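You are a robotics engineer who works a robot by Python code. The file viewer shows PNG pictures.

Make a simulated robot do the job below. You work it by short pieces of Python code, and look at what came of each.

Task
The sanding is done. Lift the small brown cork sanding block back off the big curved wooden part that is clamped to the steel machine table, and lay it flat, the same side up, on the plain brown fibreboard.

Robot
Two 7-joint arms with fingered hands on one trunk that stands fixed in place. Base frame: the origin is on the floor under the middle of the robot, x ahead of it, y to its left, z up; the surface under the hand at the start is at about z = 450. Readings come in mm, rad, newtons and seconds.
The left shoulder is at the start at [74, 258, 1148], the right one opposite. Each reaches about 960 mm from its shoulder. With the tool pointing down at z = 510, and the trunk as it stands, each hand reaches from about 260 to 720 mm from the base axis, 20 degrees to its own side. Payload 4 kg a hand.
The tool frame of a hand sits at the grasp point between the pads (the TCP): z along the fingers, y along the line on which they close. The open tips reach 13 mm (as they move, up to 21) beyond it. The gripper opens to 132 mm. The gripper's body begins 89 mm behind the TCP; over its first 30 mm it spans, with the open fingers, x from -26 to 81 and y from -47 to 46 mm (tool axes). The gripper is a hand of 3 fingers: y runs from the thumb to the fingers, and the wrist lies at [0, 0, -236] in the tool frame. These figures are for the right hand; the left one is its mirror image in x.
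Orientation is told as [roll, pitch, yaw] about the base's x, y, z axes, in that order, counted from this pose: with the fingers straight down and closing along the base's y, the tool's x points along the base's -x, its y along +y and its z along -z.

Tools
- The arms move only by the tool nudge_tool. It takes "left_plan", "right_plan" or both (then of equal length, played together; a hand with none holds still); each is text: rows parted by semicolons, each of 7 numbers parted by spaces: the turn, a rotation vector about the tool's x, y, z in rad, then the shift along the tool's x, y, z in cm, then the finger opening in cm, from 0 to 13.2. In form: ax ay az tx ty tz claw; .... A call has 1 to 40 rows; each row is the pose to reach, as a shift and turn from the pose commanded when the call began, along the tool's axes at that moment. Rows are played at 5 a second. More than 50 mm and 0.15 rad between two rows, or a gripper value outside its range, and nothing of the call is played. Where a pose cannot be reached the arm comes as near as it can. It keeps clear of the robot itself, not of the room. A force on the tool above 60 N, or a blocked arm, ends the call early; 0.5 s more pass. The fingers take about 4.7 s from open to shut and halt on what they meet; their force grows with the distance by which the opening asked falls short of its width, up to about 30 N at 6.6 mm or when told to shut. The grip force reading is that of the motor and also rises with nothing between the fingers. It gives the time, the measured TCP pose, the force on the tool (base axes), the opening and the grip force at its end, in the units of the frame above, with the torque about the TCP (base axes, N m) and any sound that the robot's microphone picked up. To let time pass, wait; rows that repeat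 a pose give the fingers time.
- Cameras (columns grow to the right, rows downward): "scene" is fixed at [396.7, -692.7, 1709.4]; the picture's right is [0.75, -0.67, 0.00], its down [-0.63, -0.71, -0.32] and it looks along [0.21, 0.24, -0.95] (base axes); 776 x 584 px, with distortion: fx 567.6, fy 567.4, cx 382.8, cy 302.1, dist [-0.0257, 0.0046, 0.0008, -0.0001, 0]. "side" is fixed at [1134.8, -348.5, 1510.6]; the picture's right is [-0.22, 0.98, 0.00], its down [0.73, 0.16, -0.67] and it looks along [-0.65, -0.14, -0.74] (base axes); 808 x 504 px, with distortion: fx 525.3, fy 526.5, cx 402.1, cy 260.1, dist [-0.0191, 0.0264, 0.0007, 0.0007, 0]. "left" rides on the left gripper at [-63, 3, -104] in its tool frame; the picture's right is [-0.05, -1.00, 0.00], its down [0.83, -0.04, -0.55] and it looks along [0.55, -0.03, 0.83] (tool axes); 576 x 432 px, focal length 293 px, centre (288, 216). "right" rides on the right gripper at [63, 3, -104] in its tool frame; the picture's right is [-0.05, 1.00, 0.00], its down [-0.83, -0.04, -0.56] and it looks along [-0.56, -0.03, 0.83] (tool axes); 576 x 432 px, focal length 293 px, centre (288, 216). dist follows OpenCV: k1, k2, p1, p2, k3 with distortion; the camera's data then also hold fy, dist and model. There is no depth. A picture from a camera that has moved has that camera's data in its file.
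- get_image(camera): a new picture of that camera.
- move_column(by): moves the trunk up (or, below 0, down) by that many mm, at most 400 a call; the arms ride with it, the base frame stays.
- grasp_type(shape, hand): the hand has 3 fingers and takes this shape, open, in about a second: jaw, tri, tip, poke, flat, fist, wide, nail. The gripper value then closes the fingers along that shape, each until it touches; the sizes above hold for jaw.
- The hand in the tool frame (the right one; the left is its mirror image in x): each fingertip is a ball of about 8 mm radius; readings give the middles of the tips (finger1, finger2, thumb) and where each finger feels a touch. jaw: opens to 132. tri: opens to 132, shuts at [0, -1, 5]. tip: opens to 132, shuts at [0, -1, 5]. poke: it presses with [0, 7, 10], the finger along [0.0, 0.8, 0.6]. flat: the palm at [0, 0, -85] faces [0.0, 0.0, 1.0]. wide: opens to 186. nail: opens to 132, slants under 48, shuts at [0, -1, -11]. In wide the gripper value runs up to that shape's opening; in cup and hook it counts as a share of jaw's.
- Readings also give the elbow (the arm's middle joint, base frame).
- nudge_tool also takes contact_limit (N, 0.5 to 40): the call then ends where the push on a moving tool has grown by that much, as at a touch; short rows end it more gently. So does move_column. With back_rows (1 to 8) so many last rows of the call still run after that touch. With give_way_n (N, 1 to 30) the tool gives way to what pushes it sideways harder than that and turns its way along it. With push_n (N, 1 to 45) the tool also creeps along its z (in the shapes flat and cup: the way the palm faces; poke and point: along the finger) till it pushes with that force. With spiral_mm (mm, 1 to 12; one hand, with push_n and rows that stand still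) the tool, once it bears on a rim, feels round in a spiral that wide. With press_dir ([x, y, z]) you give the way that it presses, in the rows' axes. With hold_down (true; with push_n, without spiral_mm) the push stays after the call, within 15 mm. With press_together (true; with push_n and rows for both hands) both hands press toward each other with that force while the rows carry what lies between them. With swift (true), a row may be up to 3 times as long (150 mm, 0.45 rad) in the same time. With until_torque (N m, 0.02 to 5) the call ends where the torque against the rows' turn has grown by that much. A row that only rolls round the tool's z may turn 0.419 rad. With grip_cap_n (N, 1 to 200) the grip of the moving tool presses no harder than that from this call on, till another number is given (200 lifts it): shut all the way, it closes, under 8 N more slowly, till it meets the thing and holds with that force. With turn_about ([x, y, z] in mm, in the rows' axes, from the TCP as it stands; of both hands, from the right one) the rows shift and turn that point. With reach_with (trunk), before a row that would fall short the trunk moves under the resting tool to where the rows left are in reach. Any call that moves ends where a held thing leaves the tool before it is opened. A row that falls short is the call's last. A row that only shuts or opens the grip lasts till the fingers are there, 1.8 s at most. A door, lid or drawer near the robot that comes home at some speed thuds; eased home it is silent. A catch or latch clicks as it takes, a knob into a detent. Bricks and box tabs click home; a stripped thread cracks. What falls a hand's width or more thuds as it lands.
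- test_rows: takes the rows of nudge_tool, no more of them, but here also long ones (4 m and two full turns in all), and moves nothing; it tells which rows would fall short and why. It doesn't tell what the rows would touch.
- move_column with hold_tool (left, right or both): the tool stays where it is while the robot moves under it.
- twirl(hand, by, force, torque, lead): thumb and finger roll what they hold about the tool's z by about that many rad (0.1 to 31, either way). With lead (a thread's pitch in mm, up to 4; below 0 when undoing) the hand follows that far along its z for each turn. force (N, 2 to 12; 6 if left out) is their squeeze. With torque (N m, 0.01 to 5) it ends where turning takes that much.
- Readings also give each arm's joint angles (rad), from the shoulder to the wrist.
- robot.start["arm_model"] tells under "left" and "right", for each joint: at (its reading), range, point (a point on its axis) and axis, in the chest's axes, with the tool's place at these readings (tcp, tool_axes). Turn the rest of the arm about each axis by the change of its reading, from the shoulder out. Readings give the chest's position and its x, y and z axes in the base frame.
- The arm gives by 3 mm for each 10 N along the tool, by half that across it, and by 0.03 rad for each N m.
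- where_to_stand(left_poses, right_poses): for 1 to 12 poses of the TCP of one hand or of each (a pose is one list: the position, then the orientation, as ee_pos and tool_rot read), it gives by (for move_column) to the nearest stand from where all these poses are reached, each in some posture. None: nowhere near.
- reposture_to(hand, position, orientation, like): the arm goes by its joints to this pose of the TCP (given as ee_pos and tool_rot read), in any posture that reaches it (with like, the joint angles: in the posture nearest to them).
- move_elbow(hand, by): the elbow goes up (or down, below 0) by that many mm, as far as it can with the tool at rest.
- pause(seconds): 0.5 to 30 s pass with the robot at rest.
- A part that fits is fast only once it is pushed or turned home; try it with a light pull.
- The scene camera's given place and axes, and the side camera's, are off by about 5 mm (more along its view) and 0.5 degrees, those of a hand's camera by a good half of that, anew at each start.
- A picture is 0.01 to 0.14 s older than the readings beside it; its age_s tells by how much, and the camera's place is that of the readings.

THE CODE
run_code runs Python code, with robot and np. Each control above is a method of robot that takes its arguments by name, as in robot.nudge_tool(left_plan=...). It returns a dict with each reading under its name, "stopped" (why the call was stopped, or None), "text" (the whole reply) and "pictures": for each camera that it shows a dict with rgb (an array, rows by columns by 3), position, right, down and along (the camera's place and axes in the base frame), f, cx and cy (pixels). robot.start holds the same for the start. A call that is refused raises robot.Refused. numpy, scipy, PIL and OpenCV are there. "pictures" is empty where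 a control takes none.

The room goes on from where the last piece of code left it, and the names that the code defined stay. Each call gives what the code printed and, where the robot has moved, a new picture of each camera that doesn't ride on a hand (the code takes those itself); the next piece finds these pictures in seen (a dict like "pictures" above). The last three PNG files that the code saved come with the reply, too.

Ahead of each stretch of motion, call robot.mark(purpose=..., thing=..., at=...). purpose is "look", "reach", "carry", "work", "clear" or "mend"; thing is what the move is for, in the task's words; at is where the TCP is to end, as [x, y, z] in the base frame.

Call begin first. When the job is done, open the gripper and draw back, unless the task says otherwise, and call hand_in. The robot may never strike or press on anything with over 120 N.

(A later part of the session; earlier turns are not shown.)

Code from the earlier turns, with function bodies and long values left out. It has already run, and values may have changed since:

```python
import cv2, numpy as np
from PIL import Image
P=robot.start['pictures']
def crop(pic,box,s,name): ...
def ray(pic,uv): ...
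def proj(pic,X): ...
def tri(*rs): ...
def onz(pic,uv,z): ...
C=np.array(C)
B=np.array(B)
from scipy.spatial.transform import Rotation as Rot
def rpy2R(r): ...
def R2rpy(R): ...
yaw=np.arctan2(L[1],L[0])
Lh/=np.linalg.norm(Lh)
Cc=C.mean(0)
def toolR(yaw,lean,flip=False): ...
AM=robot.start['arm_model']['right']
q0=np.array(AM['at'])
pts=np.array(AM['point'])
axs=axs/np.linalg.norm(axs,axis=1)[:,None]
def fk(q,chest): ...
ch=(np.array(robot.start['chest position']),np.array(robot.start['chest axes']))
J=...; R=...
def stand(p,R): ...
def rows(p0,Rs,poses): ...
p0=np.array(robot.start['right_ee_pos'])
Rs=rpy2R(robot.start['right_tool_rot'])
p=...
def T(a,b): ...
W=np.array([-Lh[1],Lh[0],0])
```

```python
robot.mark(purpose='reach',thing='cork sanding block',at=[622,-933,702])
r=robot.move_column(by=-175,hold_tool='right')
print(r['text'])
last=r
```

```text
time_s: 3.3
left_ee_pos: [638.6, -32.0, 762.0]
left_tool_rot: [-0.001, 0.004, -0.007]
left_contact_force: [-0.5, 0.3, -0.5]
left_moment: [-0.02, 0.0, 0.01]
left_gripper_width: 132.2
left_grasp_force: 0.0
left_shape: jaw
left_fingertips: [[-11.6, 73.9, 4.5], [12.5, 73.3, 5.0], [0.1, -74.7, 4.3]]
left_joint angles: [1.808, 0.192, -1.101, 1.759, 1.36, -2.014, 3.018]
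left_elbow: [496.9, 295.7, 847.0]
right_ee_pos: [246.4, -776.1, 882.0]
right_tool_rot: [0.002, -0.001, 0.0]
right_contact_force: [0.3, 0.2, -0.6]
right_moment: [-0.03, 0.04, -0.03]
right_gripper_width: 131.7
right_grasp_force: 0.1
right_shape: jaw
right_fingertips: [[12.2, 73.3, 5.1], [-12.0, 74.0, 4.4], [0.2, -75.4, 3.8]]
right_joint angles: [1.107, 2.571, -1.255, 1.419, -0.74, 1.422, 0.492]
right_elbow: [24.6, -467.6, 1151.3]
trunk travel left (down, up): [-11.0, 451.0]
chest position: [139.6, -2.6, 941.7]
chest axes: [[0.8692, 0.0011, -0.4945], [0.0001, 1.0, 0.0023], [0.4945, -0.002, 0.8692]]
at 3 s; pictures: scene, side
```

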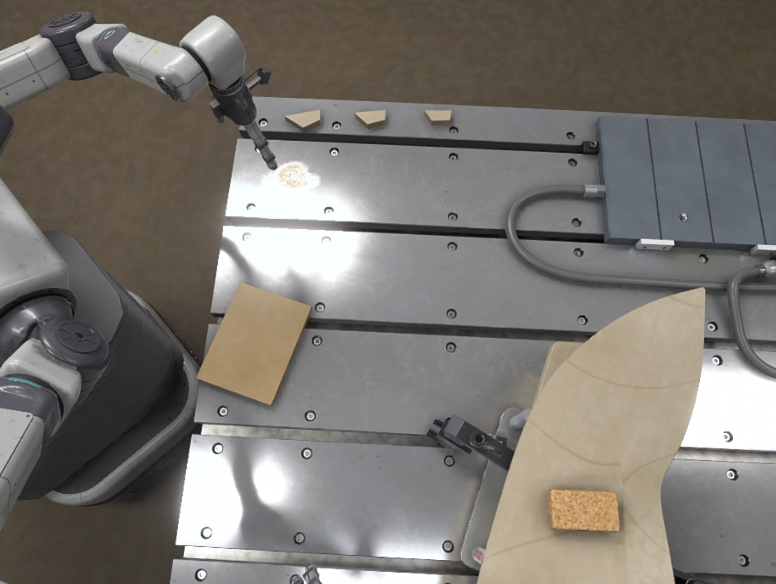

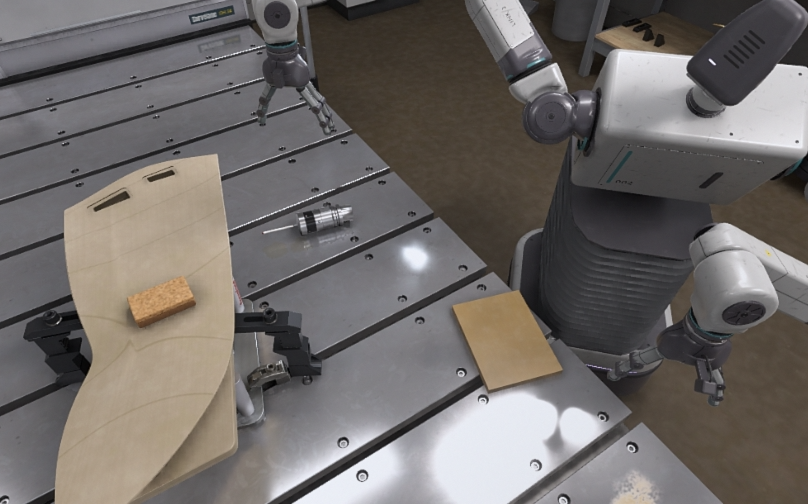

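```python
from scipy.spatial.transform import Slerp
from scipy.optimize import least_squares
def state(r): return np.array(r['right_ee_pos']),rpy2R(r['right_tool_rot'])
def chest(r): return (np.array(r['chest position']),np.array(r['chest axes']))
p0,Rs=state(last);ch=chest(last)
print(fk(np.array(last['right_joint angles']),ch))
def bez(ctrl,t):
    c=[np.array(x,float) for x in ctrl]
    while len(c)>1:c=[(1-t)*a+t*b for a,b in zip(c,c[1:])]
    return c[0]
def path(ctrl,Ra,Rb,ga,gb,n,rot_end=1.0,rot_start=0.0):
    ts=np.linspace(0,1,400);X=np.array([bez(ctrl,t) for t in ts])
    s=np.r_[0,np.cumsum(np.linalg.norm(np.diff(X,axis=0),axis=1))];s/=s[-1]
    sl=Slerp([0,1],Rot.from_matrix([Ra,Rb]));out=[]
    for i in range(1,n+1):
        u=i/n;e=u*u*(3-2*u)
        p=np.array([np.interp(e,s,X[:,k]) for k in range(3)])
        w=np.clip((u-rot_start)/(rot_end-rot_start),0,1);w=w*w*(3-2*w)
        out.append((p,sl(w).as_matrix(),ga+(gb-ga)*u))
    return out
for off,lean in ((10,0.4),(10,0.45),(10,0.5),(15,0.4),(20,0.35),(20,0.4)):
    G=Cc-Lh*off;G[2]=702;Rg=toolR(yaw,lean)
    pre=G-Rg[:,2]*70
    pl=path([p0,p0+[150,-60,-10],pre-Rg[:,2]*90,pre],Rs,Rg,13.2,9.5,16)+[(G,Rg,9.5)]
    r=robot.test_rows(right_plan=rows(p0,Rs,pl))
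    print(off,lean,np.linalg.norm(G-236*Rg[:,2]-fk(q0,ch)[2][1]),r['text'])
off,lean=12,0.47
G=Cc-Lh*off;G[2]=702;Rg=toolR(yaw,lean);pre=G-Rg[:,2]*70
Bc=B.mean(0)
for yw in (-61.4,-44,-20,0,28.6):
    Rp=toolR(np.radians(yw),lean-0.03);D=Bc-off*np.array([np.cos(np.radians(yw)),np.sin(np.radians(yw)),0]);D[2]=478
    pl=path([p0,p0+[150,-60,-10],pre-Rg[:,2]*90,pre],Rs,Rg,13.2,9.5,8)+[(G,Rg,9.5)]+path([G,G+[0,0,120],[480,-650,800],D+[0,0,250],D],Rg,Rp,5,5,28,0.85,0.15)
    r=robot.test_rows(right_plan=rows(p0,Rs,pl));print(yw,r['text'])
```

```text
(array([ 244.558, -773.704,  886.966]), array([[-1.   ,  0.   ,  0.006],
       [ 0.   ,  1.   , -0.002],
       [-0.006, -0.002, -1.   ]]), array([[ 171.095, -183.962,  924.275],
       [ 171.193, -257.463,  924.292],
       [ 123.304, -312.519,  995.516],
       [  28.754, -466.193, 1153.476],
       [  67.231, -583.104, 1159.368],
       [ 243.136, -773.152, 1123.31 ],
       [ 243.399, -773.312, 1068.318]]))
10 0.4 720.5155249977372 every row is in reach
right fingertips at the last pose, as now bent (base frame): [[665.0, -872.0, 694.0], [681.0, -887.0, 703.0], [569.0, -986.0, 700.0]]
10 0.45 710.1403393781985 every row is in reach
right fingertips at the last pose, as now bent (base frame): [[665.0, -872.0, 693.0], [681.0, -887.0, 704.0], [569.0, -986.0, 700.0]]
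10 0.5 700.070022267607 every row is in reach
right fingertips at the last pose, as now bent (base frame): [[665.0, -872.0, 693.0], [681.0, -887.0, 704.0], [569.0, -987.0, 700.0]]
15 0.4 715.6648824981164 every row is in reach
right fingertips at the last pose, as now bent (base frame): [[661.0, -868.0, 694.0], [677.0, -883.0, 703.0], [566.0, -983.0, 700.0]]
20 0.35 721.4489057386097 every row is in reach
right fingertips at the last pose, as now bent (base frame): [[657.0, -864.0, 694.0], [674.0, -880.0, 703.0], [562.0, -979.0, 700.0]]
20 0.4 710.8163098292843 every row is in reach
right fingertips at the last pose, as now bent (base frame): [[658.0, -865.0, 694.0], [674.0, -880.0, 703.0], [562.0, -979.0, 700.0]]
-61.4 right hand would fall short: row 26, 27, 28, 29, 30, 31, 32, 33, 34, 35, 36, 37 (row 26: joint 4, 7 at its end (1 is at the shoulder); short by 20.0 mm and 0.017 rad; another posture of the arm reaches the last pose; with reach_with the robot looks for a place from which the rows are in reach)
right fingertips at the last pose, as now bent (base frame): [[451.0, -206.0, 468.0], [462.0, -225.0, 479.0], [326.0, -286.0, 475.0]]
-44 right hand would fall short: row 26, 27, 28, 29, 30, 31, 32, 33, 34, 35, 36, 37 (row 26: joint 4, 7 at its end (1 is at the shoulder); short by 23.0 mm and 0.0 rad; another posture of the arm reaches the last pose; with reach_with the robot looks for a place from which the rows are in reach)
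right fingertips at the last pose, as now bent (base frame): [[433.0, -192.0, 468.0], [448.0, -207.0, 479.0], [337.0, -306.0, 475.0]]
-20 right hand would fall short: row 26, 27, 28, 29, 30, 31, 32, 33, 34, 35, 36, 37 (row 26: joint 4 at its end (1 is at the shoulder); short by 22.0 mm and 0.017 rad; another posture of the arm reaches the last pose; with reach_with the robot looks for a place from which the rows are in reach)
right fingertips at the last pose, as now bent (base frame): [[402.0, -183.0, 468.0], [423.0, -190.0, 479.0], [361.0, -326.0, 475.0]]
0 right hand would fall short: row 26, 27, 28, 29, 30, 31, 32, 33, 34, 35, 36, 37 (row 26: joint 4 at its end (1 is at the shoulder); short by 9.0 mm and 0.0 rad; the last pose is in reach with the trunk moved by 50.0 mm; with reach_with the robot looks for a place from which the rows are in reach)
right fingertips at the last pose, as now bent (base frame): [[376.0, -185.0, 468.0], [397.0, -185.0, 479.0], [386.0, -334.0, 475.0]]
28.6 right hand would fall short: row 28, 29, 30, 31, 32, 33, 34, 35, 36, 37 (row 28: joint 4 at its end (1 is at the shoulder); short by 42.0 mm and 0.07 rad; another posture of the arm reaches the last pose; with reach_with the robot looks for a place from which the rows are in reach)
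right fingertips at the last pose, as now bent (base frame): [[343.0, -204.0, 468.0], [362.0, -194.0, 479.0], [423.0, -330.0, 475.0]]
at 3 s; pictures: scene, side
```

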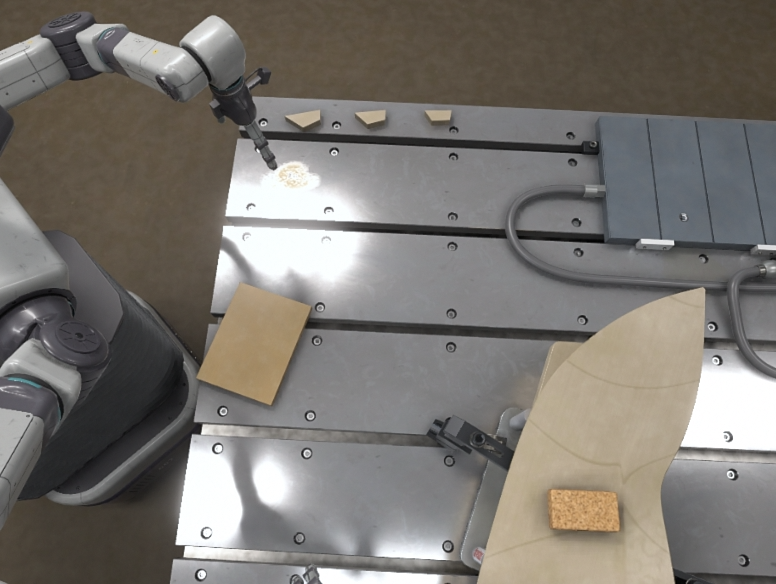

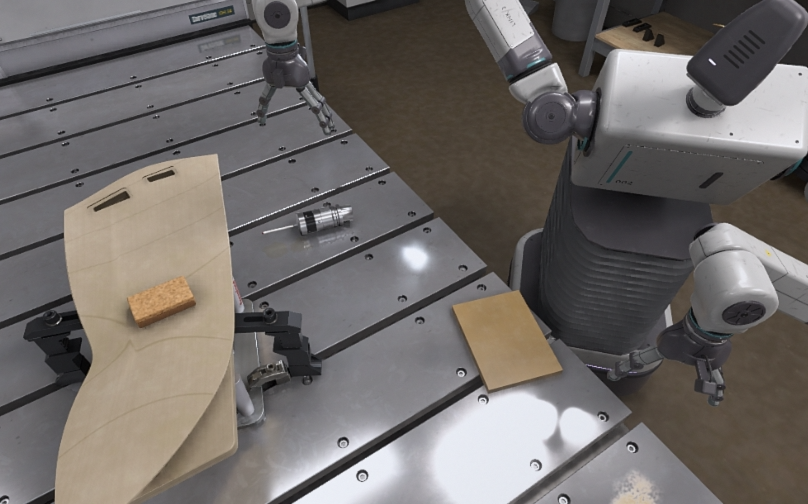

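```python
off,lean=12,0.5
G=Cc-Lh*off;G[2]=711;Rg=toolR(yaw,lean);pre=G-Rg[:,2]*60
pl=path([p0,p0+[130,-45,-5],pre-Rg[:,2]*90,pre],Rs,Rg,13.2,9.0,16,0.9)
txt=rows(p0,Rs,pl)
t=robot.test_rows(right_plan=txt);print(t['text'])
if 'every row' in t['text']:
    robot.mark(purpose='reach',thing='cork sanding block',at=[float(v) for v in G])
    last=robot.nudge_tool(right_plan=txt);print(last['text'])
    cmd=(pre.copy(),Rg.copy())
    H=robot.get_image(camera='right')['pictures']['right']
    im=cv2.resize(H['rgb'],None,fx=2,fy=2,interpolation=cv2.INTER_CUBIC)
    for uv in proj(H,C): cv2.circle(im,tuple(int(v) for v in (uv+0.5)*2),4,(255,0,0),1)
    Image.fromarray(im).save('a.png');print(pre,R2rpy(Rg),(proj(H,C)+.5)*2)
```

```text
every row is in reach
right fingertips at the last pose, as now bent (base frame): [[643.0, -851.0, 755.0], [659.0, -865.0, 766.0], [547.0, -965.0, 762.0]]
time_s: 7.9
left_ee_pos: [638.7, -33.3, 760.6]
left_tool_rot: [-0.001, 0.006, -0.007]
left_contact_force: [-0.2, -1.0, 0.3]
left_moment: [-0.02, -0.01, -0.03]
left_gripper_width: 132.2
left_grasp_force: 0.1
left_shape: jaw
left_fingertips: [[-11.6, 73.9, 4.5], [12.5, 73.3, 5.0], [0.1, -74.7, 4.3]]
left_joint angles: [1.81, 0.192, -1.1, 1.763, 1.36, -2.016, 3.019]
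left_elbow: [502.0, 297.6, 846.0]
right_ee_pos: [596.4, -910.2, 766.1]
right_tool_rot: [-0.002, -0.503, -0.768]
right_contact_force: [-0.7, 0.8, 0.5]
right_moment: [-0.02, 0.06, 0.0]
right_gripper_width: 87.8
right_grasp_force: 0.1
right_shape: jaw
right_fingertips: [[12.2, 53.4, 5.3], [-12.5, 53.6, 6.0], [0.6, -54.3, 3.7]]
right_joint angles: [0.223, 1.902, -0.272, 0.787, -0.897, 0.915, 1.496]
right_elbow: [229.1, -582.0, 1012.8]
right joints allow a turn about the tool's z of: [1.571, -4.538]
trunk travel left (down, up): [-11.0, 451.0]
chest position: [140.8, -2.0, 940.9]
chest axes: [[0.8677, 0.0014, -0.4971], [0.0, 1.0, 0.0028], [0.4971, -0.0024, 0.8677]]
[ 598.349 -910.054  763.655] [ 0.    -0.5   -0.766] [[703.255 153.817]
 [664.244 403.641]
 [510.48  411.543]
 [442.058 165.611]]
at 8 s; pictures: scene, side, a.png
```

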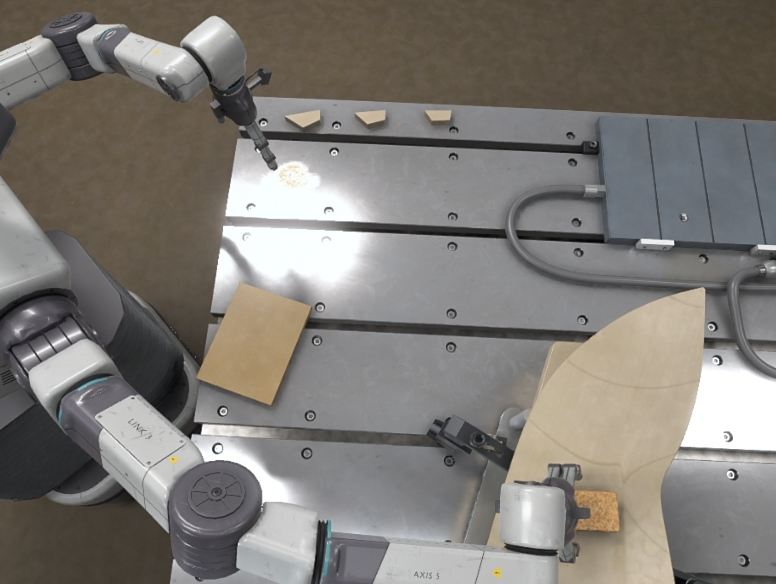

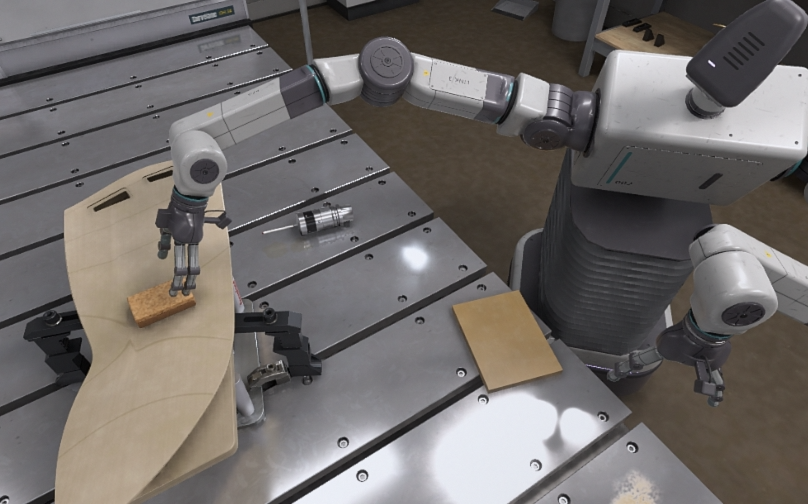

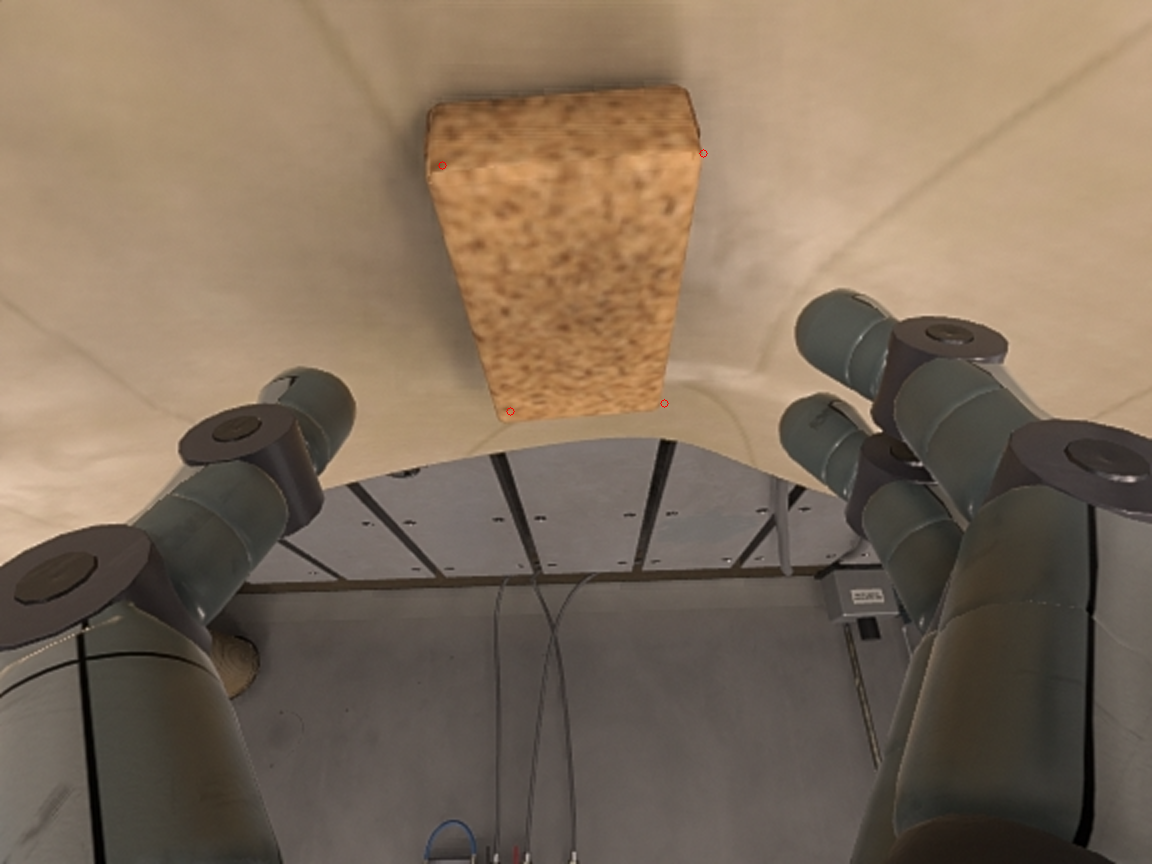

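```python
p1,R1=state(last)
tips=p1+np.array(last['right_fingertips'])@R1.T
print('tips in hand cam',(proj(H,tips)+.5)*2)
hc=np.array([(700,152),(661,409),(502,421),(431,172)])/2-.5
sc=np.array([(172,197),(694,216),(718,528),(182,510)])/8+[530,465]-0.5
sd=np.array([(710,327),(248,524),(180,344),(630,164)])/8+[105,255]-0.5
h0=np.array([(675,368),(372,612),(120,518),(410,262)])/8+[150,300]-0.5
for name,views in (('all',(0,1,2,3)),('hand+scene',(0,1)),('hand+side',(0,2)),('hand2',(0,3))):
    Cs=[]
    for i in range(4):
        rs=[ray(H,hc[i]),ray(P['scene'],sc[i]),ray(P['side'],sd[i]),ray(P['right'],h0[i])]
        X,e=tri(*[rs[k] for k in views]);Cs.append(X);print(name,X,np.array(e))
    Cs=np.array(Cs);print('  c',Cs.mean(0),np.array([np.linalg.norm(Cs[i]-Cs[(i+1)%4]) for i in range(4)]))
    if name=='all':C2=Cs
# pose from the hand picture alone
def model(x,l=110,w=62):
    R=Rot.from_euler('xyz',x[3:6]).as_matrix()
    loc=np.array([[-l/2,w/2,0],[l/2,w/2,0],[l/2,-w/2,0],[-l/2,-w/2,0],[-l/2,w/2,-x[6]],[-l/2,-w/2,-x[6]]])
    return x[:3]+loc@R.T
obs=np.vstack([hc,np.array([(686,84),(431,103)])/2-.5])
s=least_squares(lambda x:(proj(H,model(x,x[7]))-obs).ravel(),np.r_[Cc,0,0,yaw,27,110]);print(s.x,s.fun)
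im=Image.fromarray(seen['side']['rgb']).crop((130,220,230,320)).resize((900,900),Image.BICUBIC);im=np.array(im)
for uv in proj(seen['side'],tips): cv2.circle(im,tuple(int(v) for v in (uv+0.5-[130,220])*9),34,(255,0,0),1)
Image.fromarray(im).save('a.png')
```

```text
tips in hand cam [[840.557 320.861]
 [818.151 423.893]
 [316.228 400.123]]
all [ 610.095 -878.726  710.753] [1.9 0.8 1.1 2. ]
all [ 688.426 -954.817  714.944] [1.6 1.8 2.  2.8]
all [ 645.161 -997.663  717.478] [2.6 1.7 2.6 2.3]
all [ 567.308 -921.534  713.855] [2.2 1.8 2.7 2.9]
  c [ 627.747 -938.185  714.258] [109.285  60.943 108.949  60.604]
hand+scene [ 609.893 -879.191  708.25 ] [0.8 0.8]
hand+scene [ 686.612 -954.003  715.359] [1.1 1.1]
hand+scene [ 642.652 -996.359  719.159] [1.3 1.3]
hand+scene [ 564.969 -920.642  715.191] [0.4 0.4]
  c [ 626.032 -937.549  714.49 ] [107.393  61.163 108.551  61.519]
hand+side [ 609.738 -879.976  708.191] [0. 0.]
hand+side [ 688.67  -955.892  712.932] [1.1 1.1]
hand+side [  645.168 -1000.075   714.958] [1.9 1.9]
hand+side [ 566.702 -924.754  708.756] [0.7 0.7]
  c [ 627.569 -940.174  711.209] [109.618  62.036 108.943  62.109]
hand2 [ 602.986 -876.591  717.702] [0.2 0.2]
hand2 [ 684.376 -953.864  718.292] [1.6 1.6]
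hand2 [ 640.082 -994.832  721.879] [1.1 1.1]
hand2 [ 563.476 -918.895  719.352] [1.1 1.1]
  c [ 622.73  -936.045  719.306] [112.231  60.441 107.895  57.908]
[ 626.754 -940.176  713.153   -0.043   -0.024   -0.776   25.731  112.646] [ 1.05  -0.382 -0.705 -0.11   0.328 -0.105 -1.48   0.22  -0.741  0.045
  1.447  0.268]
at 8 s; pictures: a.png
```

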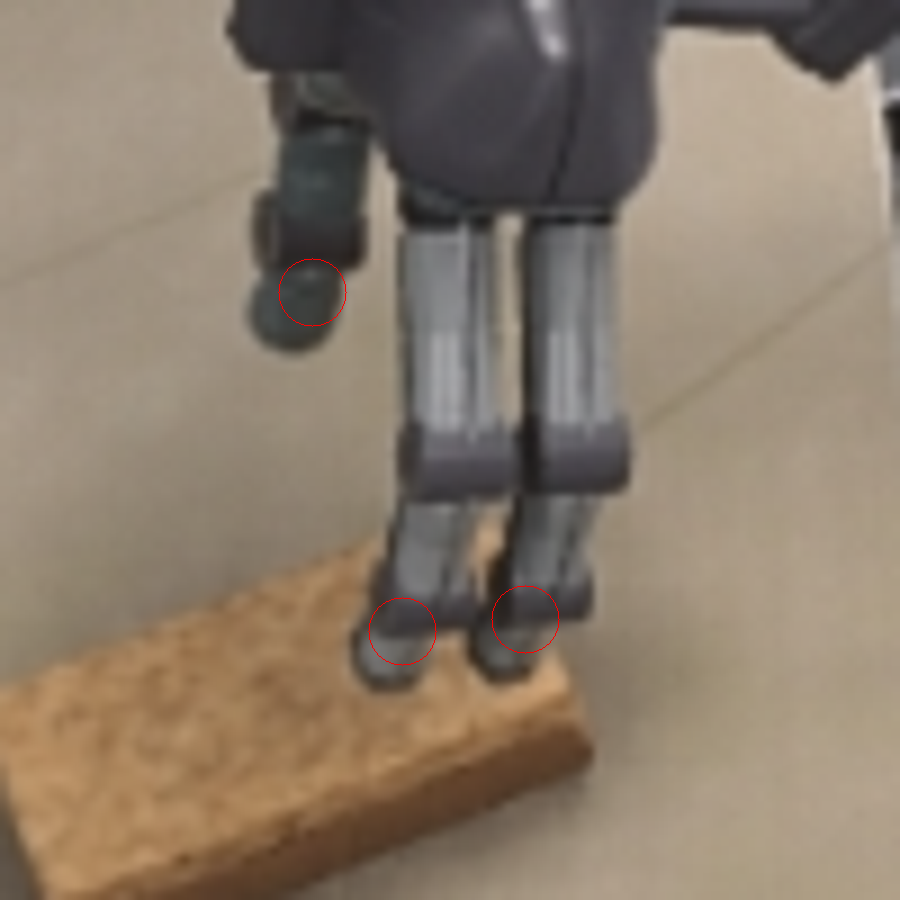

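```python
Cb=np.array([626.8,-938.7,713])
G=Cb-Lh*10;G[2]=707;Rg=toolR(-0.770,0.5)
pl=path([p1,G],R1,Rg,9.0,7.8,7)
robot.mark(purpose='reach',thing='cork sanding block',at=[float(v) for v in G])
last=robot.nudge_tool(right_plan=rows(p1,R1,pl))
def show(r): print('\n'.join(l for l in r['text'].split('\n') if not l.startswith('left_')),'\nstopped:',r['stopped'])
show(last)
if last['stopped'] is None and np.linalg.norm(last['right_contact_force'])<4 and np.linalg.norm(np.array(last['right_ee_pos'])-G)<3.5:
    last=robot.nudge_tool(right_plan='0 0 0 0 0 0 5.0',grip_cap_n=15);show(last)
H=robot.get_image(camera='right')['pictures']['right']
crop(H,(0,0,576,432),2,'a.png');print(G)
```

```text
time_s: 9.6
right_ee_pos: [621.9, -931.0, 707.2]
right_tool_rot: [-0.001, -0.496, -0.767]
right_contact_force: [-0.6, -0.9, 0.1]
right_moment: [-0.01, 0.0, 0.01]
right_gripper_width: 78.5
right_grasp_force: 0.0
right_shape: jaw
right_fingertips: [[11.8, 46.7, 5.7], [-11.8, 47.2, 5.3], [0.5, -48.7, 3.5]]
right_joint angles: [-0.37, 1.918, 0.031, 0.565, -0.578, 0.852, 1.344]
right_elbow: [280.5, -577.6, 973.6]
right joints allow a turn about the tool's z of: [1.745, -4.363]
trunk travel left (down, up): [-11.0, 451.0]
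chest position: [141.1, -2.2, 940.8]
chest axes: [[0.8675, 0.0014, -0.4974], [0.0, 1.0, 0.0029], [0.4974, -0.0026, 0.8675]] 
stopped: None
time_s: 10.7
right_ee_pos: [621.7, -930.9, 706.7]
right_tool_rot: [-0.003, -0.496, -0.767]
right_contact_force: [0.0, -0.3, 0.3]
right_mean force: [-0.27, 0.03, -0.04]
right_moment: [-0.01, -0.01, -0.02]
right_gripper_width: 56.7
right_grasp_force: 14.3
right_shape: jaw
right_fingertips: [[12.2, 36.4, 4.9], [-12.2, 35.8, 5.0], [0.6, -38.3, 4.3]]
right_touch: [[11.4, 31.7, 5.6], [-12.8, 31.4, 4.9], [0.0, -30.7, 3.6]]
right_joint angles: [-0.37, 1.916, 0.031, 0.567, -0.578, 0.852, 1.346]
right_elbow: [280.5, -577.6, 973.6]
right joints allow a turn about the tool's z of: [1.745, -4.363]
trunk travel left (down, up): [-11.0, 451.0]
chest position: [141.2, -2.2, 940.8]
chest axes: [[0.8675, 0.0014, -0.4975], [0.0, 1.0, 0.0029], [0.4975, -0.0025, 0.8675]] 
stopped: None
[ 619.594 -931.767  707.   ]
at 11 s; pictures: scene, side, a.png
```

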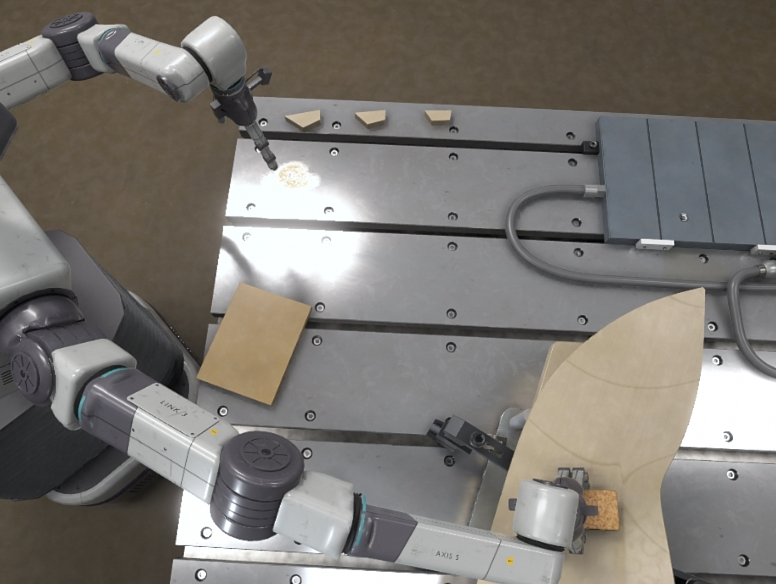

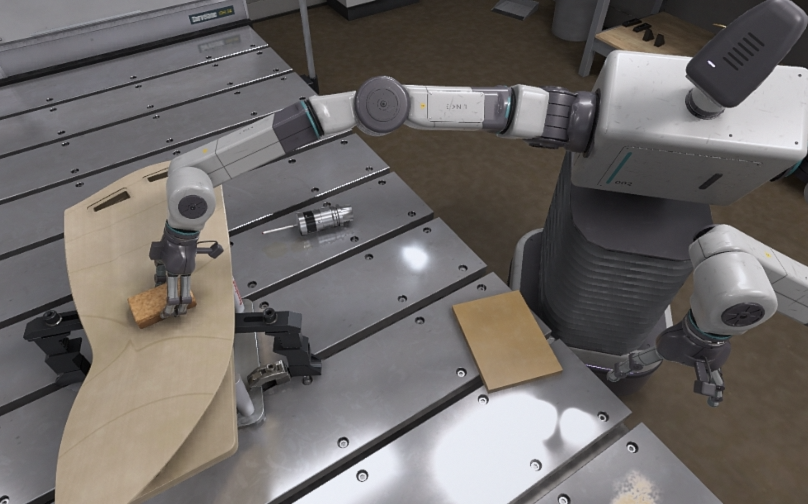

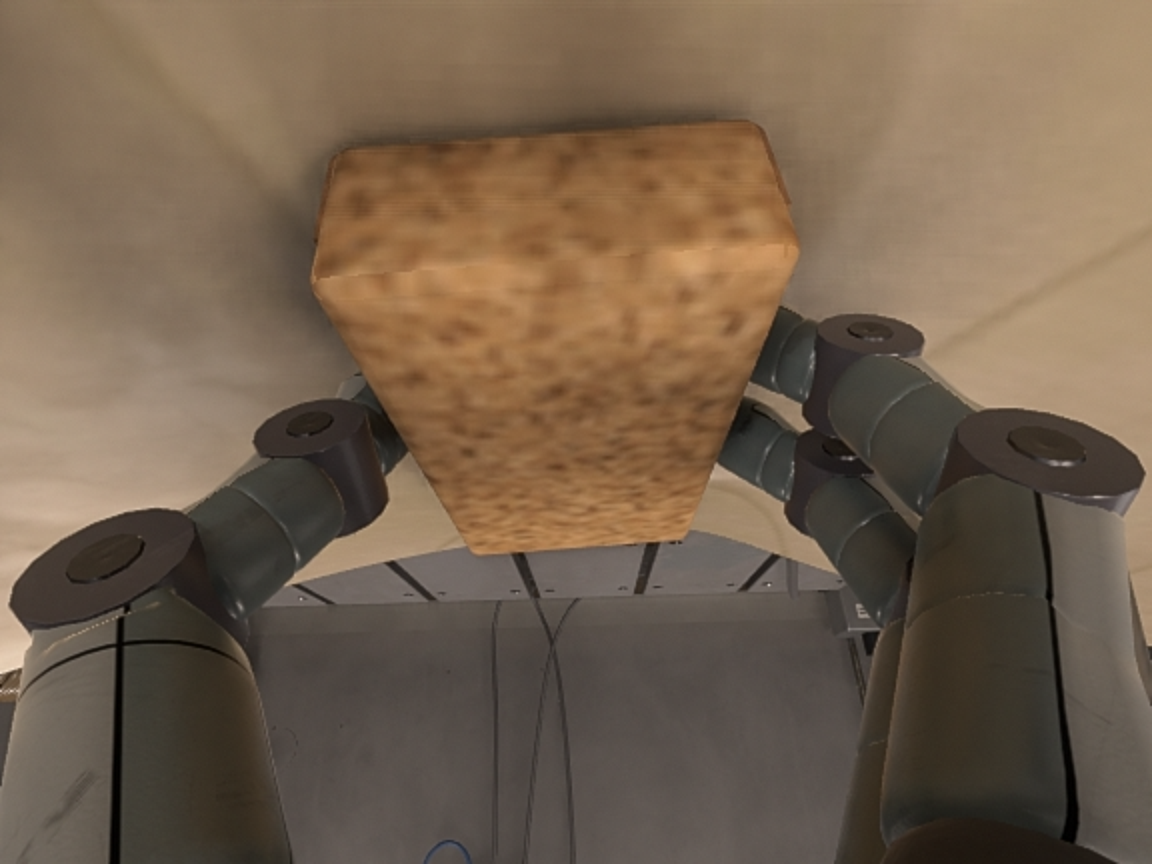

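```python
Hg=H;pg,Rgm=state(last)
obs=np.array([(797,243),(687,539),(472,556),(313,281),(757,119),(336,149)])/2-.5
s=least_squares(lambda x:(proj(Hg,model(x,x[7]))-obs).ravel(),np.r_[Cc,0,0,yaw,27,110]);print(s.x,s.fun)
xb=s.x
Rb_t=Rgm.T@Rot.from_euler('xyz',xb[3:6]).as_matrix();cb_t=Rgm.T@(xb[:3]-pg);print(cb_t)
def place(yw,c):
    Rb=Rot.from_euler('z',yw).as_matrix();R=Rb@Rb_t.T
    return np.array(c)-R@cb_t,R
def pose(p,R): return list(map(float,p))+list(map(float,R2rpy(R)))
M=np.array([490,-590,770.])
for yw in (-61.4,-44,-20,0,28.6):
    D,Rp=place(np.radians(yw),[397,-259,462+26])
    Rm=toolR(np.radians((-44+yw)/2),0.5)
    print(yw,D,R2rpy(Rp),robot.where_to_stand(right_poses=[pose(M,Rm),pose(D+[0,0,140],Rp),pose(D,Rp)])['by'])
Rm=toolR(np.radians(-20),0.49)
pl=path([pg,pg+[-4,4,75],pg+[-25,50,85],M],Rgm,Rm,5,5,16,1.0,0.3)
print(robot.test_rows(right_plan=rows(pg,Rgm,pl))['text'])
print(np.array([p for p,_,_ in pl]))
```

```text
[ 625.163 -936.597  716.213   -0.051   -0.034   -0.783   26.15   110.76 ] [ 1.409  0.132 -0.495 -0.246  0.603 -0.296 -1.082 -0.483 -1.383  0.215
  0.945  0.477]
[-10.197  -1.714  -5.293]
-61.4 [ 395.561 -252.049  478.805] [ 0.054 -0.462 -1.081] 100.0
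-44 [ 393.548 -252.797  478.805] [ 0.054 -0.462 -0.778] 100.0
-20 [ 391.324 -254.737  478.805] [ 0.054 -0.462 -0.359] 100.0
0 [ 390.208 -256.936  478.805] [ 0.054 -0.462 -0.01 ] 100.0
28.6 [ 390.049 -260.439  478.805] [ 0.054 -0.462  0.49 ] 100.0
every row is in reach
right fingertips at the last pose, as now bent (base frame): [[493.0, -554.0, 759.0], [513.0, -561.0, 770.0], [478.0, -627.0, 765.0]]
[[ 621.432 -930.6    711.225]
 [ 620.33  -928.948  723.902]
 [ 617.14  -922.749  742.507]
 [ 609.855 -906.254  760.692]
 [ 599.117 -880.009  771.905]
 [ 586.776 -848.659  777.437]
 [ 573.672 -814.63   779.692]
 [ 560.282 -779.363  780.025]
 [ 547.01  -744.058  779.214]
 [ 534.244 -709.851  777.756]
 [ 522.369 -677.857  775.995]
 [ 511.773 -649.191  774.188]
 [ 502.844 -624.961  772.535]
 [ 495.975 -606.279  771.199]
 [ 491.561 -594.255  770.316]
 [ 490.    -590.     770.   ]]
at 11 s; pictures: scene, side
```

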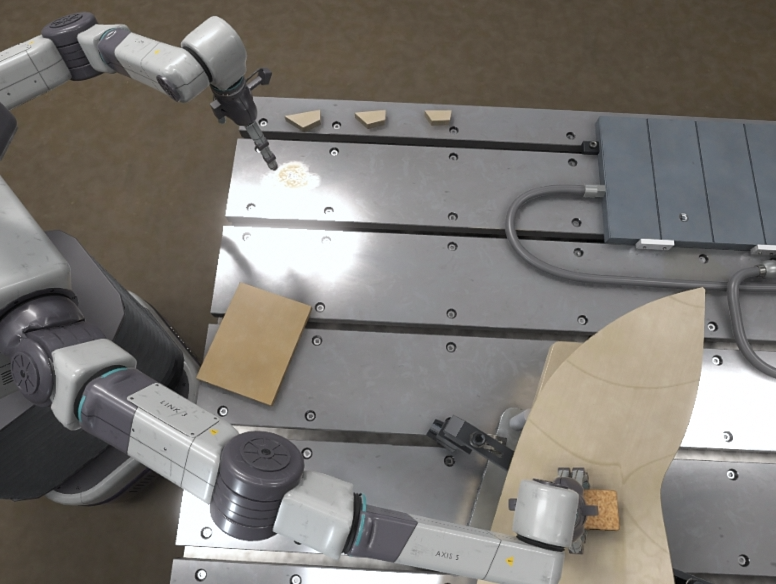

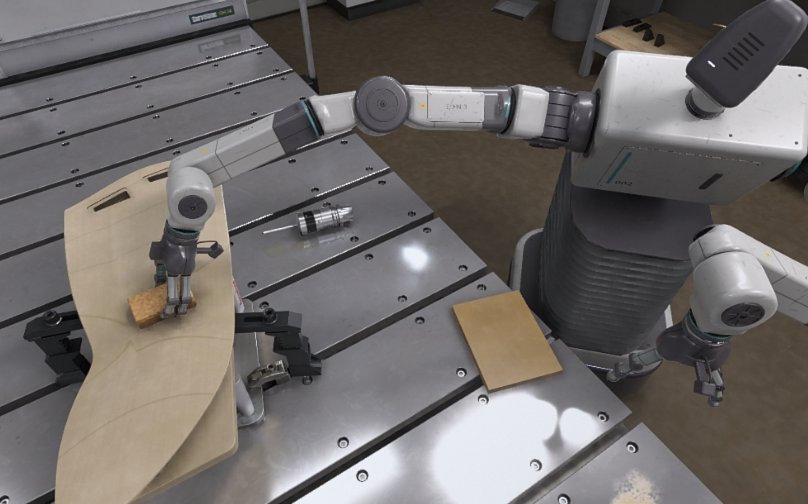

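```python
M=np.array([485,-570,750.])
pl=path([pg,pg+[-4,4,75],pg+[-25,50,95],M],Rgm,Rm,5,5,17,1.0,0.25)
robot.mark(purpose='carry',thing='cork sanding block',at=[390,-258,479])
last=robot.nudge_tool(right_plan=rows(pg,Rgm,pl));show(last)
H=robot.get_image(camera='right')['pictures']['right'];Hm=H
crop(H,(0,0,576,432),2,'a.png')
```

```text
time_s: 15.3
right_ee_pos: [484.3, -570.5, 747.7]
right_tool_rot: [0.001, -0.492, -0.35]
right_contact_force: [0.2, 0.2, -0.1]
right_moment: [-0.02, 0.01, 0.01]
right_gripper_width: 56.4
right_grasp_force: 15.1
right_shape: jaw
right_fingertips: [[12.2, 36.4, 4.9], [-12.2, 35.8, 5.0], [-0.7, -37.0, 4.8]]
right_touch: [[10.9, 31.7, 4.3], [-11.9, 30.8, 5.6], [0.4, -30.7, 4.0]]
right_joint angles: [1.169, 2.426, -1.037, 2.164, -1.215, 0.616, 1.819]
right_elbow: [38.7, -502.2, 1123.9]
right joints allow a turn about the tool's z of: [1.396, -4.887]
trunk travel left (down, up): [-11.0, 451.0]
chest position: [140.7, -2.8, 942.1]
chest axes: [[0.8677, 0.001, -0.497], [0.0, 1.0, 0.002], [0.497, -0.0018, 0.8677]] 
stopped: None
at 15 s; pictures: scene, side, a.png
```

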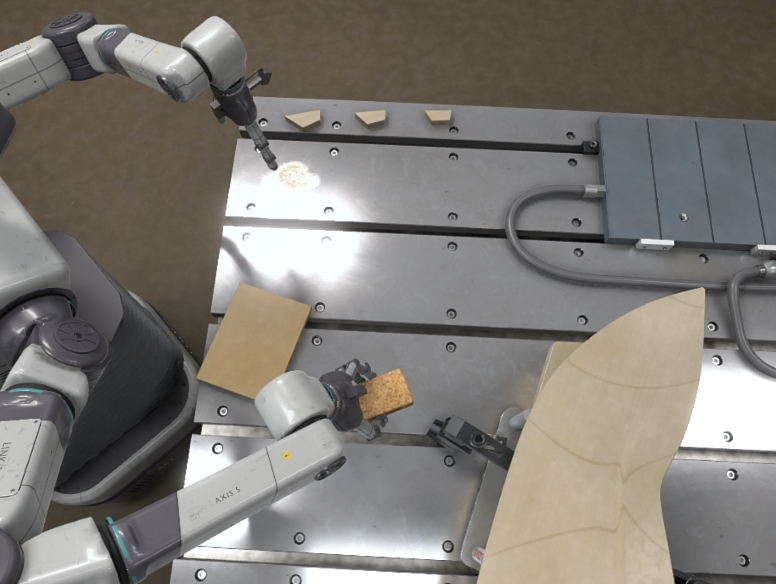

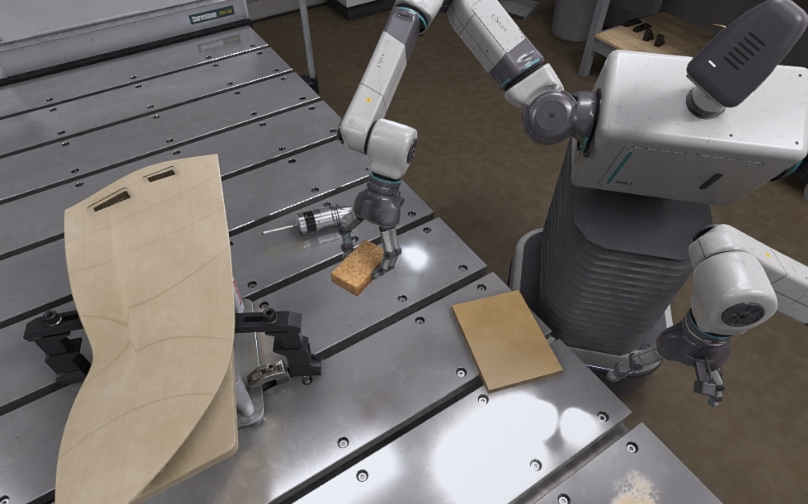

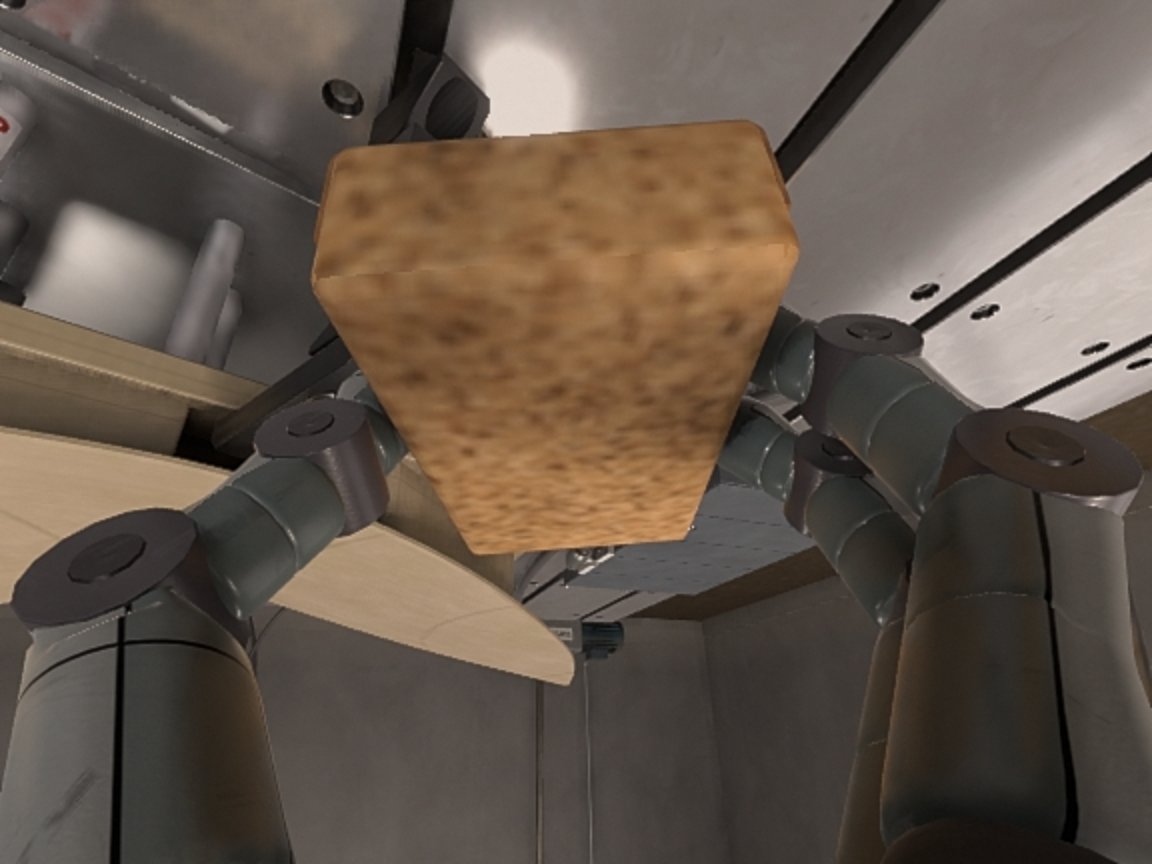

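```python
robot.mark(purpose='carry',thing='cork sanding block',at=[390,-258,479])
last=robot.move_column(by=160,hold_tool='right');print(last['text'],last['stopped'])
p2,R2=state(last)
for yw in (-20,0,15,28.6):
    D,Rp=place(np.radians(yw),[397,-259,462+26])
    A=D+[0,0,25]
    pl=path([p2,p2+[-35,120,-30],A+[0,0,150],A],R2,Rp,5,5,18,0.85)+[(D,Rp,5),(D+[0,0,50],Rp,9),(D+[0,0,100],Rp,9),(D+[0,0,150],Rp,9)]
    print(yw,robot.test_rows(right_plan=rows(p2,R2,pl))['text'])
```

```text
time_s: 18.4
left_ee_pos: [638.9, -32.8, 918.2]
left_tool_rot: [0.002, 0.001, -0.01]
left_contact_force: [0.6, -0.5, -0.4]
left_moment: [0.02, 0.02, 0.0]
left_gripper_width: 132.2
left_grasp_force: 0.0
left_shape: jaw
left_fingertips: [[-11.6, 73.9, 4.5], [12.5, 73.3, 5.0], [0.1, -74.7, 4.3]]
left_joint angles: [1.379, 0.01, -0.97, 1.382, 1.0, -2.016, 2.672]
left_elbow: [401.6, 236.5, 1013.4]
right_ee_pos: [485.1, -571.5, 746.7]
right_tool_rot: [0.001, -0.491, -0.35]
right_contact_force: [-0.8, 0.3, -1.2]
right_moment: [-0.03, 0.01, -0.02]
right_gripper_width: 56.4
right_grasp_force: 14.6
right_shape: jaw
right_fingertips: [[12.2, 36.4, 4.9], [-12.2, 35.8, 5.0], [-0.7, -37.0, 4.8]]
right_touch: [[11.1, 31.3, 4.1], [-11.7, 30.8, 4.7], [0.5, -30.5, 3.5]]
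right_joint angles: [0.607, 1.777, -0.941, 1.845, -1.923, 0.593, 2.34]
right_elbow: [79.2, -594.9, 1180.3]
trunk travel left (down, up): [-171.0, 291.0]
chest position: [47.2, -3.1, 1139.8]
chest axes: [[0.976, 0.0006, -0.218], [0.0, 1.0, 0.0025], [0.218, -0.0024, 0.9759]] None
-20 right hand would fall short: row 14, 15, 16, 17, 18, 19, 20, 21 (row 14: joint 5, 7 at its end (1 is at the shoulder); short by 29.0 mm and 0.017 rad; another posture of the arm reaches the last pose; with reach_with the robot looks for a place from which the rows are in reach)
right fingertips at the last pose, as now bent (base frame): [[394.0, -216.0, 622.0], [415.0, -224.0, 632.0], [380.0, -289.0, 624.0]]
0 every row is in reach
right fingertips at the last pose, as now bent (base frame): [[380.0, -219.0, 622.0], [402.0, -220.0, 632.0], [392.0, -292.0, 624.0]]
15 every row is in reach
right fingertips at the last pose, as now bent (base frame): [[371.0, -225.0, 622.0], [392.0, -219.0, 632.0], [401.0, -292.0, 624.0]]
28.6 every row is in reach
right fingertips at the last pose, as now bent (base frame): [[364.0, -232.0, 622.0], [383.0, -221.0, 632.0], [409.0, -290.0, 625.0]]
at 18 s; pictures: scene, side
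```

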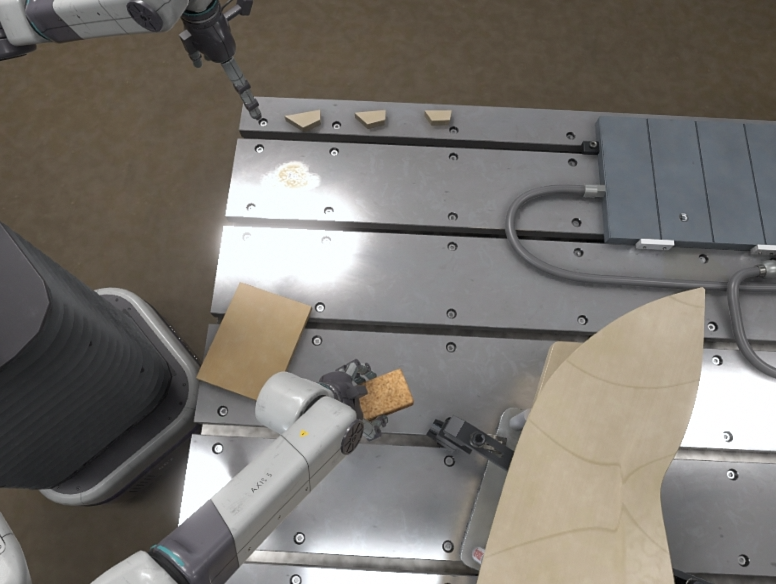

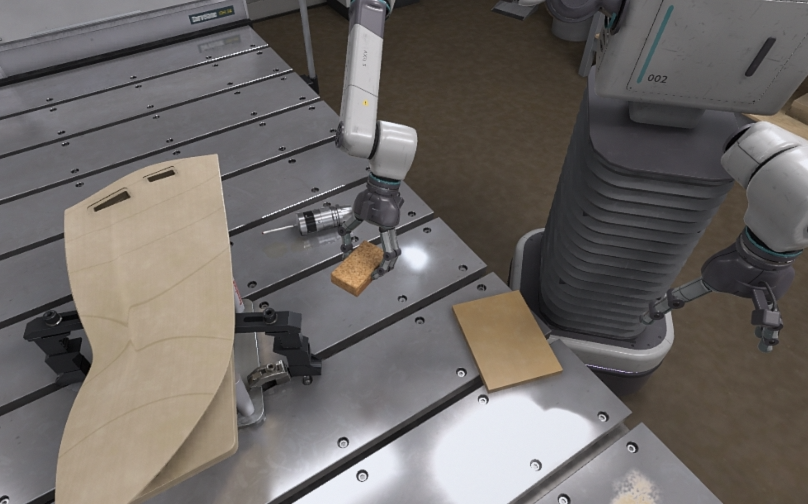

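```python
D,Rp=place(np.radians(28.6),[397,-258,462+26])
e=R2rpy(Rp);Rp=rpy2R([0.048,e[1],e[2]])
A=D+[0,0,18]
pl=path([p2,p2+[-35,120,-30],A+[0,0,150],A],R2,Rp,5,5,18,0.85)
robot.mark(purpose='carry',thing='cork sanding block',at=[float(v) for v in D])
last=robot.nudge_tool(right_plan=rows(p2,R2,pl));show(last)
p3,R3=state(last)
if last['stopped'] is None and np.linalg.norm(p3-A)<6 and np.linalg.norm(last['right_contact_force'])<3:
    pl=[(p3-[0,0,d],R3,5) for d in (4,8,11,13.5,15.5,17.5,19.5,21.5,23.5,25.5,27.5)]
    last=robot.nudge_tool(right_plan=rows(p3,R3,pl),contact_limit=2.5);show(last)
H=robot.get_image(camera='right')['pictures']['right']
crop(H,(0,0,576,432),2,'a.png')
S=robot.get_image(camera='side')['pictures']['side'];crop(S,(435,255,585,405),6,'b.png')
```

```text
time_s: 22.3
right_ee_pos: [389.7, -256.8, 498.2]
right_tool_rot: [0.044, -0.462, 0.493]
right_contact_force: [-0.1, 0.7, 0.2]
right_moment: [0.02, -0.01, 0.0]
right_gripper_width: 56.4
right_grasp_force: 14.4
right_shape: jaw
right_fingertips: [[12.2, 36.4, 4.9], [-12.2, 35.8, 5.0], [-0.7, -37.0, 4.8]]
right_touch: [[11.3, 31.1, 5.2], [-12.4, 31.1, 5.0], [0.0, -30.6, 4.0]]
right_joint angles: [0.442, 1.1, -1.129, 1.784, -2.567, 0.503, 2.033]
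right_elbow: [138.5, -547.6, 958.5]
right joints allow a turn about the tool's z of: [2.443, -5.76]
trunk travel left (down, up): [-171.0, 291.0]
chest position: [48.9, -2.4, 1137.3]
chest axes: [[0.9757, 0.0004, -0.2192], [0.0, 1.0, 0.0018], [0.2192, -0.0017, 0.9757]] 
stopped: None
time_s: 23.8
right_ee_pos: [390.3, -257.1, 488.0]
right_tool_rot: [0.047, -0.462, 0.492]
right_contact_force: [0.3, 0.2, 0.0]
right_moment: [0.01, -0.01, 0.02]
right_gripper_width: 56.4
right_grasp_force: 15.0
right_shape: jaw
right_fingertips: [[12.2, 36.4, 4.9], [-12.2, 35.8, 5.0], [-0.7, -37.0, 4.8]]
right_touch: [[10.9, 31.4, 4.7], [-11.0, 31.3, 5.2], [0.7, -30.6, 4.4]]
right_joint angles: [0.435, 1.079, -1.129, 1.747, -2.567, 0.485, 2.019]
right_elbow: [135.0, -545.8, 951.7]
right joints allow a turn about the tool's z of: [2.443, -5.585]
trunk travel left (down, up): [-171.0, 291.0]
chest position: [48.9, -2.4, 1137.3]
chest axes: [[0.9757, 0.0004, -0.2192], [0.0, 1.0, 0.0018], [0.2192, -0.0017, 0.9757]]
stopped in row 5 (right hand): the force on the tool changed by as much as was asked; the commanded pose now lies on the row's line, as far along as the tool got 
stopped: stopped in row 5 (right hand): the force on the tool changed by as much as was asked; the commanded pose now lies on the row's line, as far along as the tool got
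at 24 s; pictures: scene, side, a.png, b.png
```

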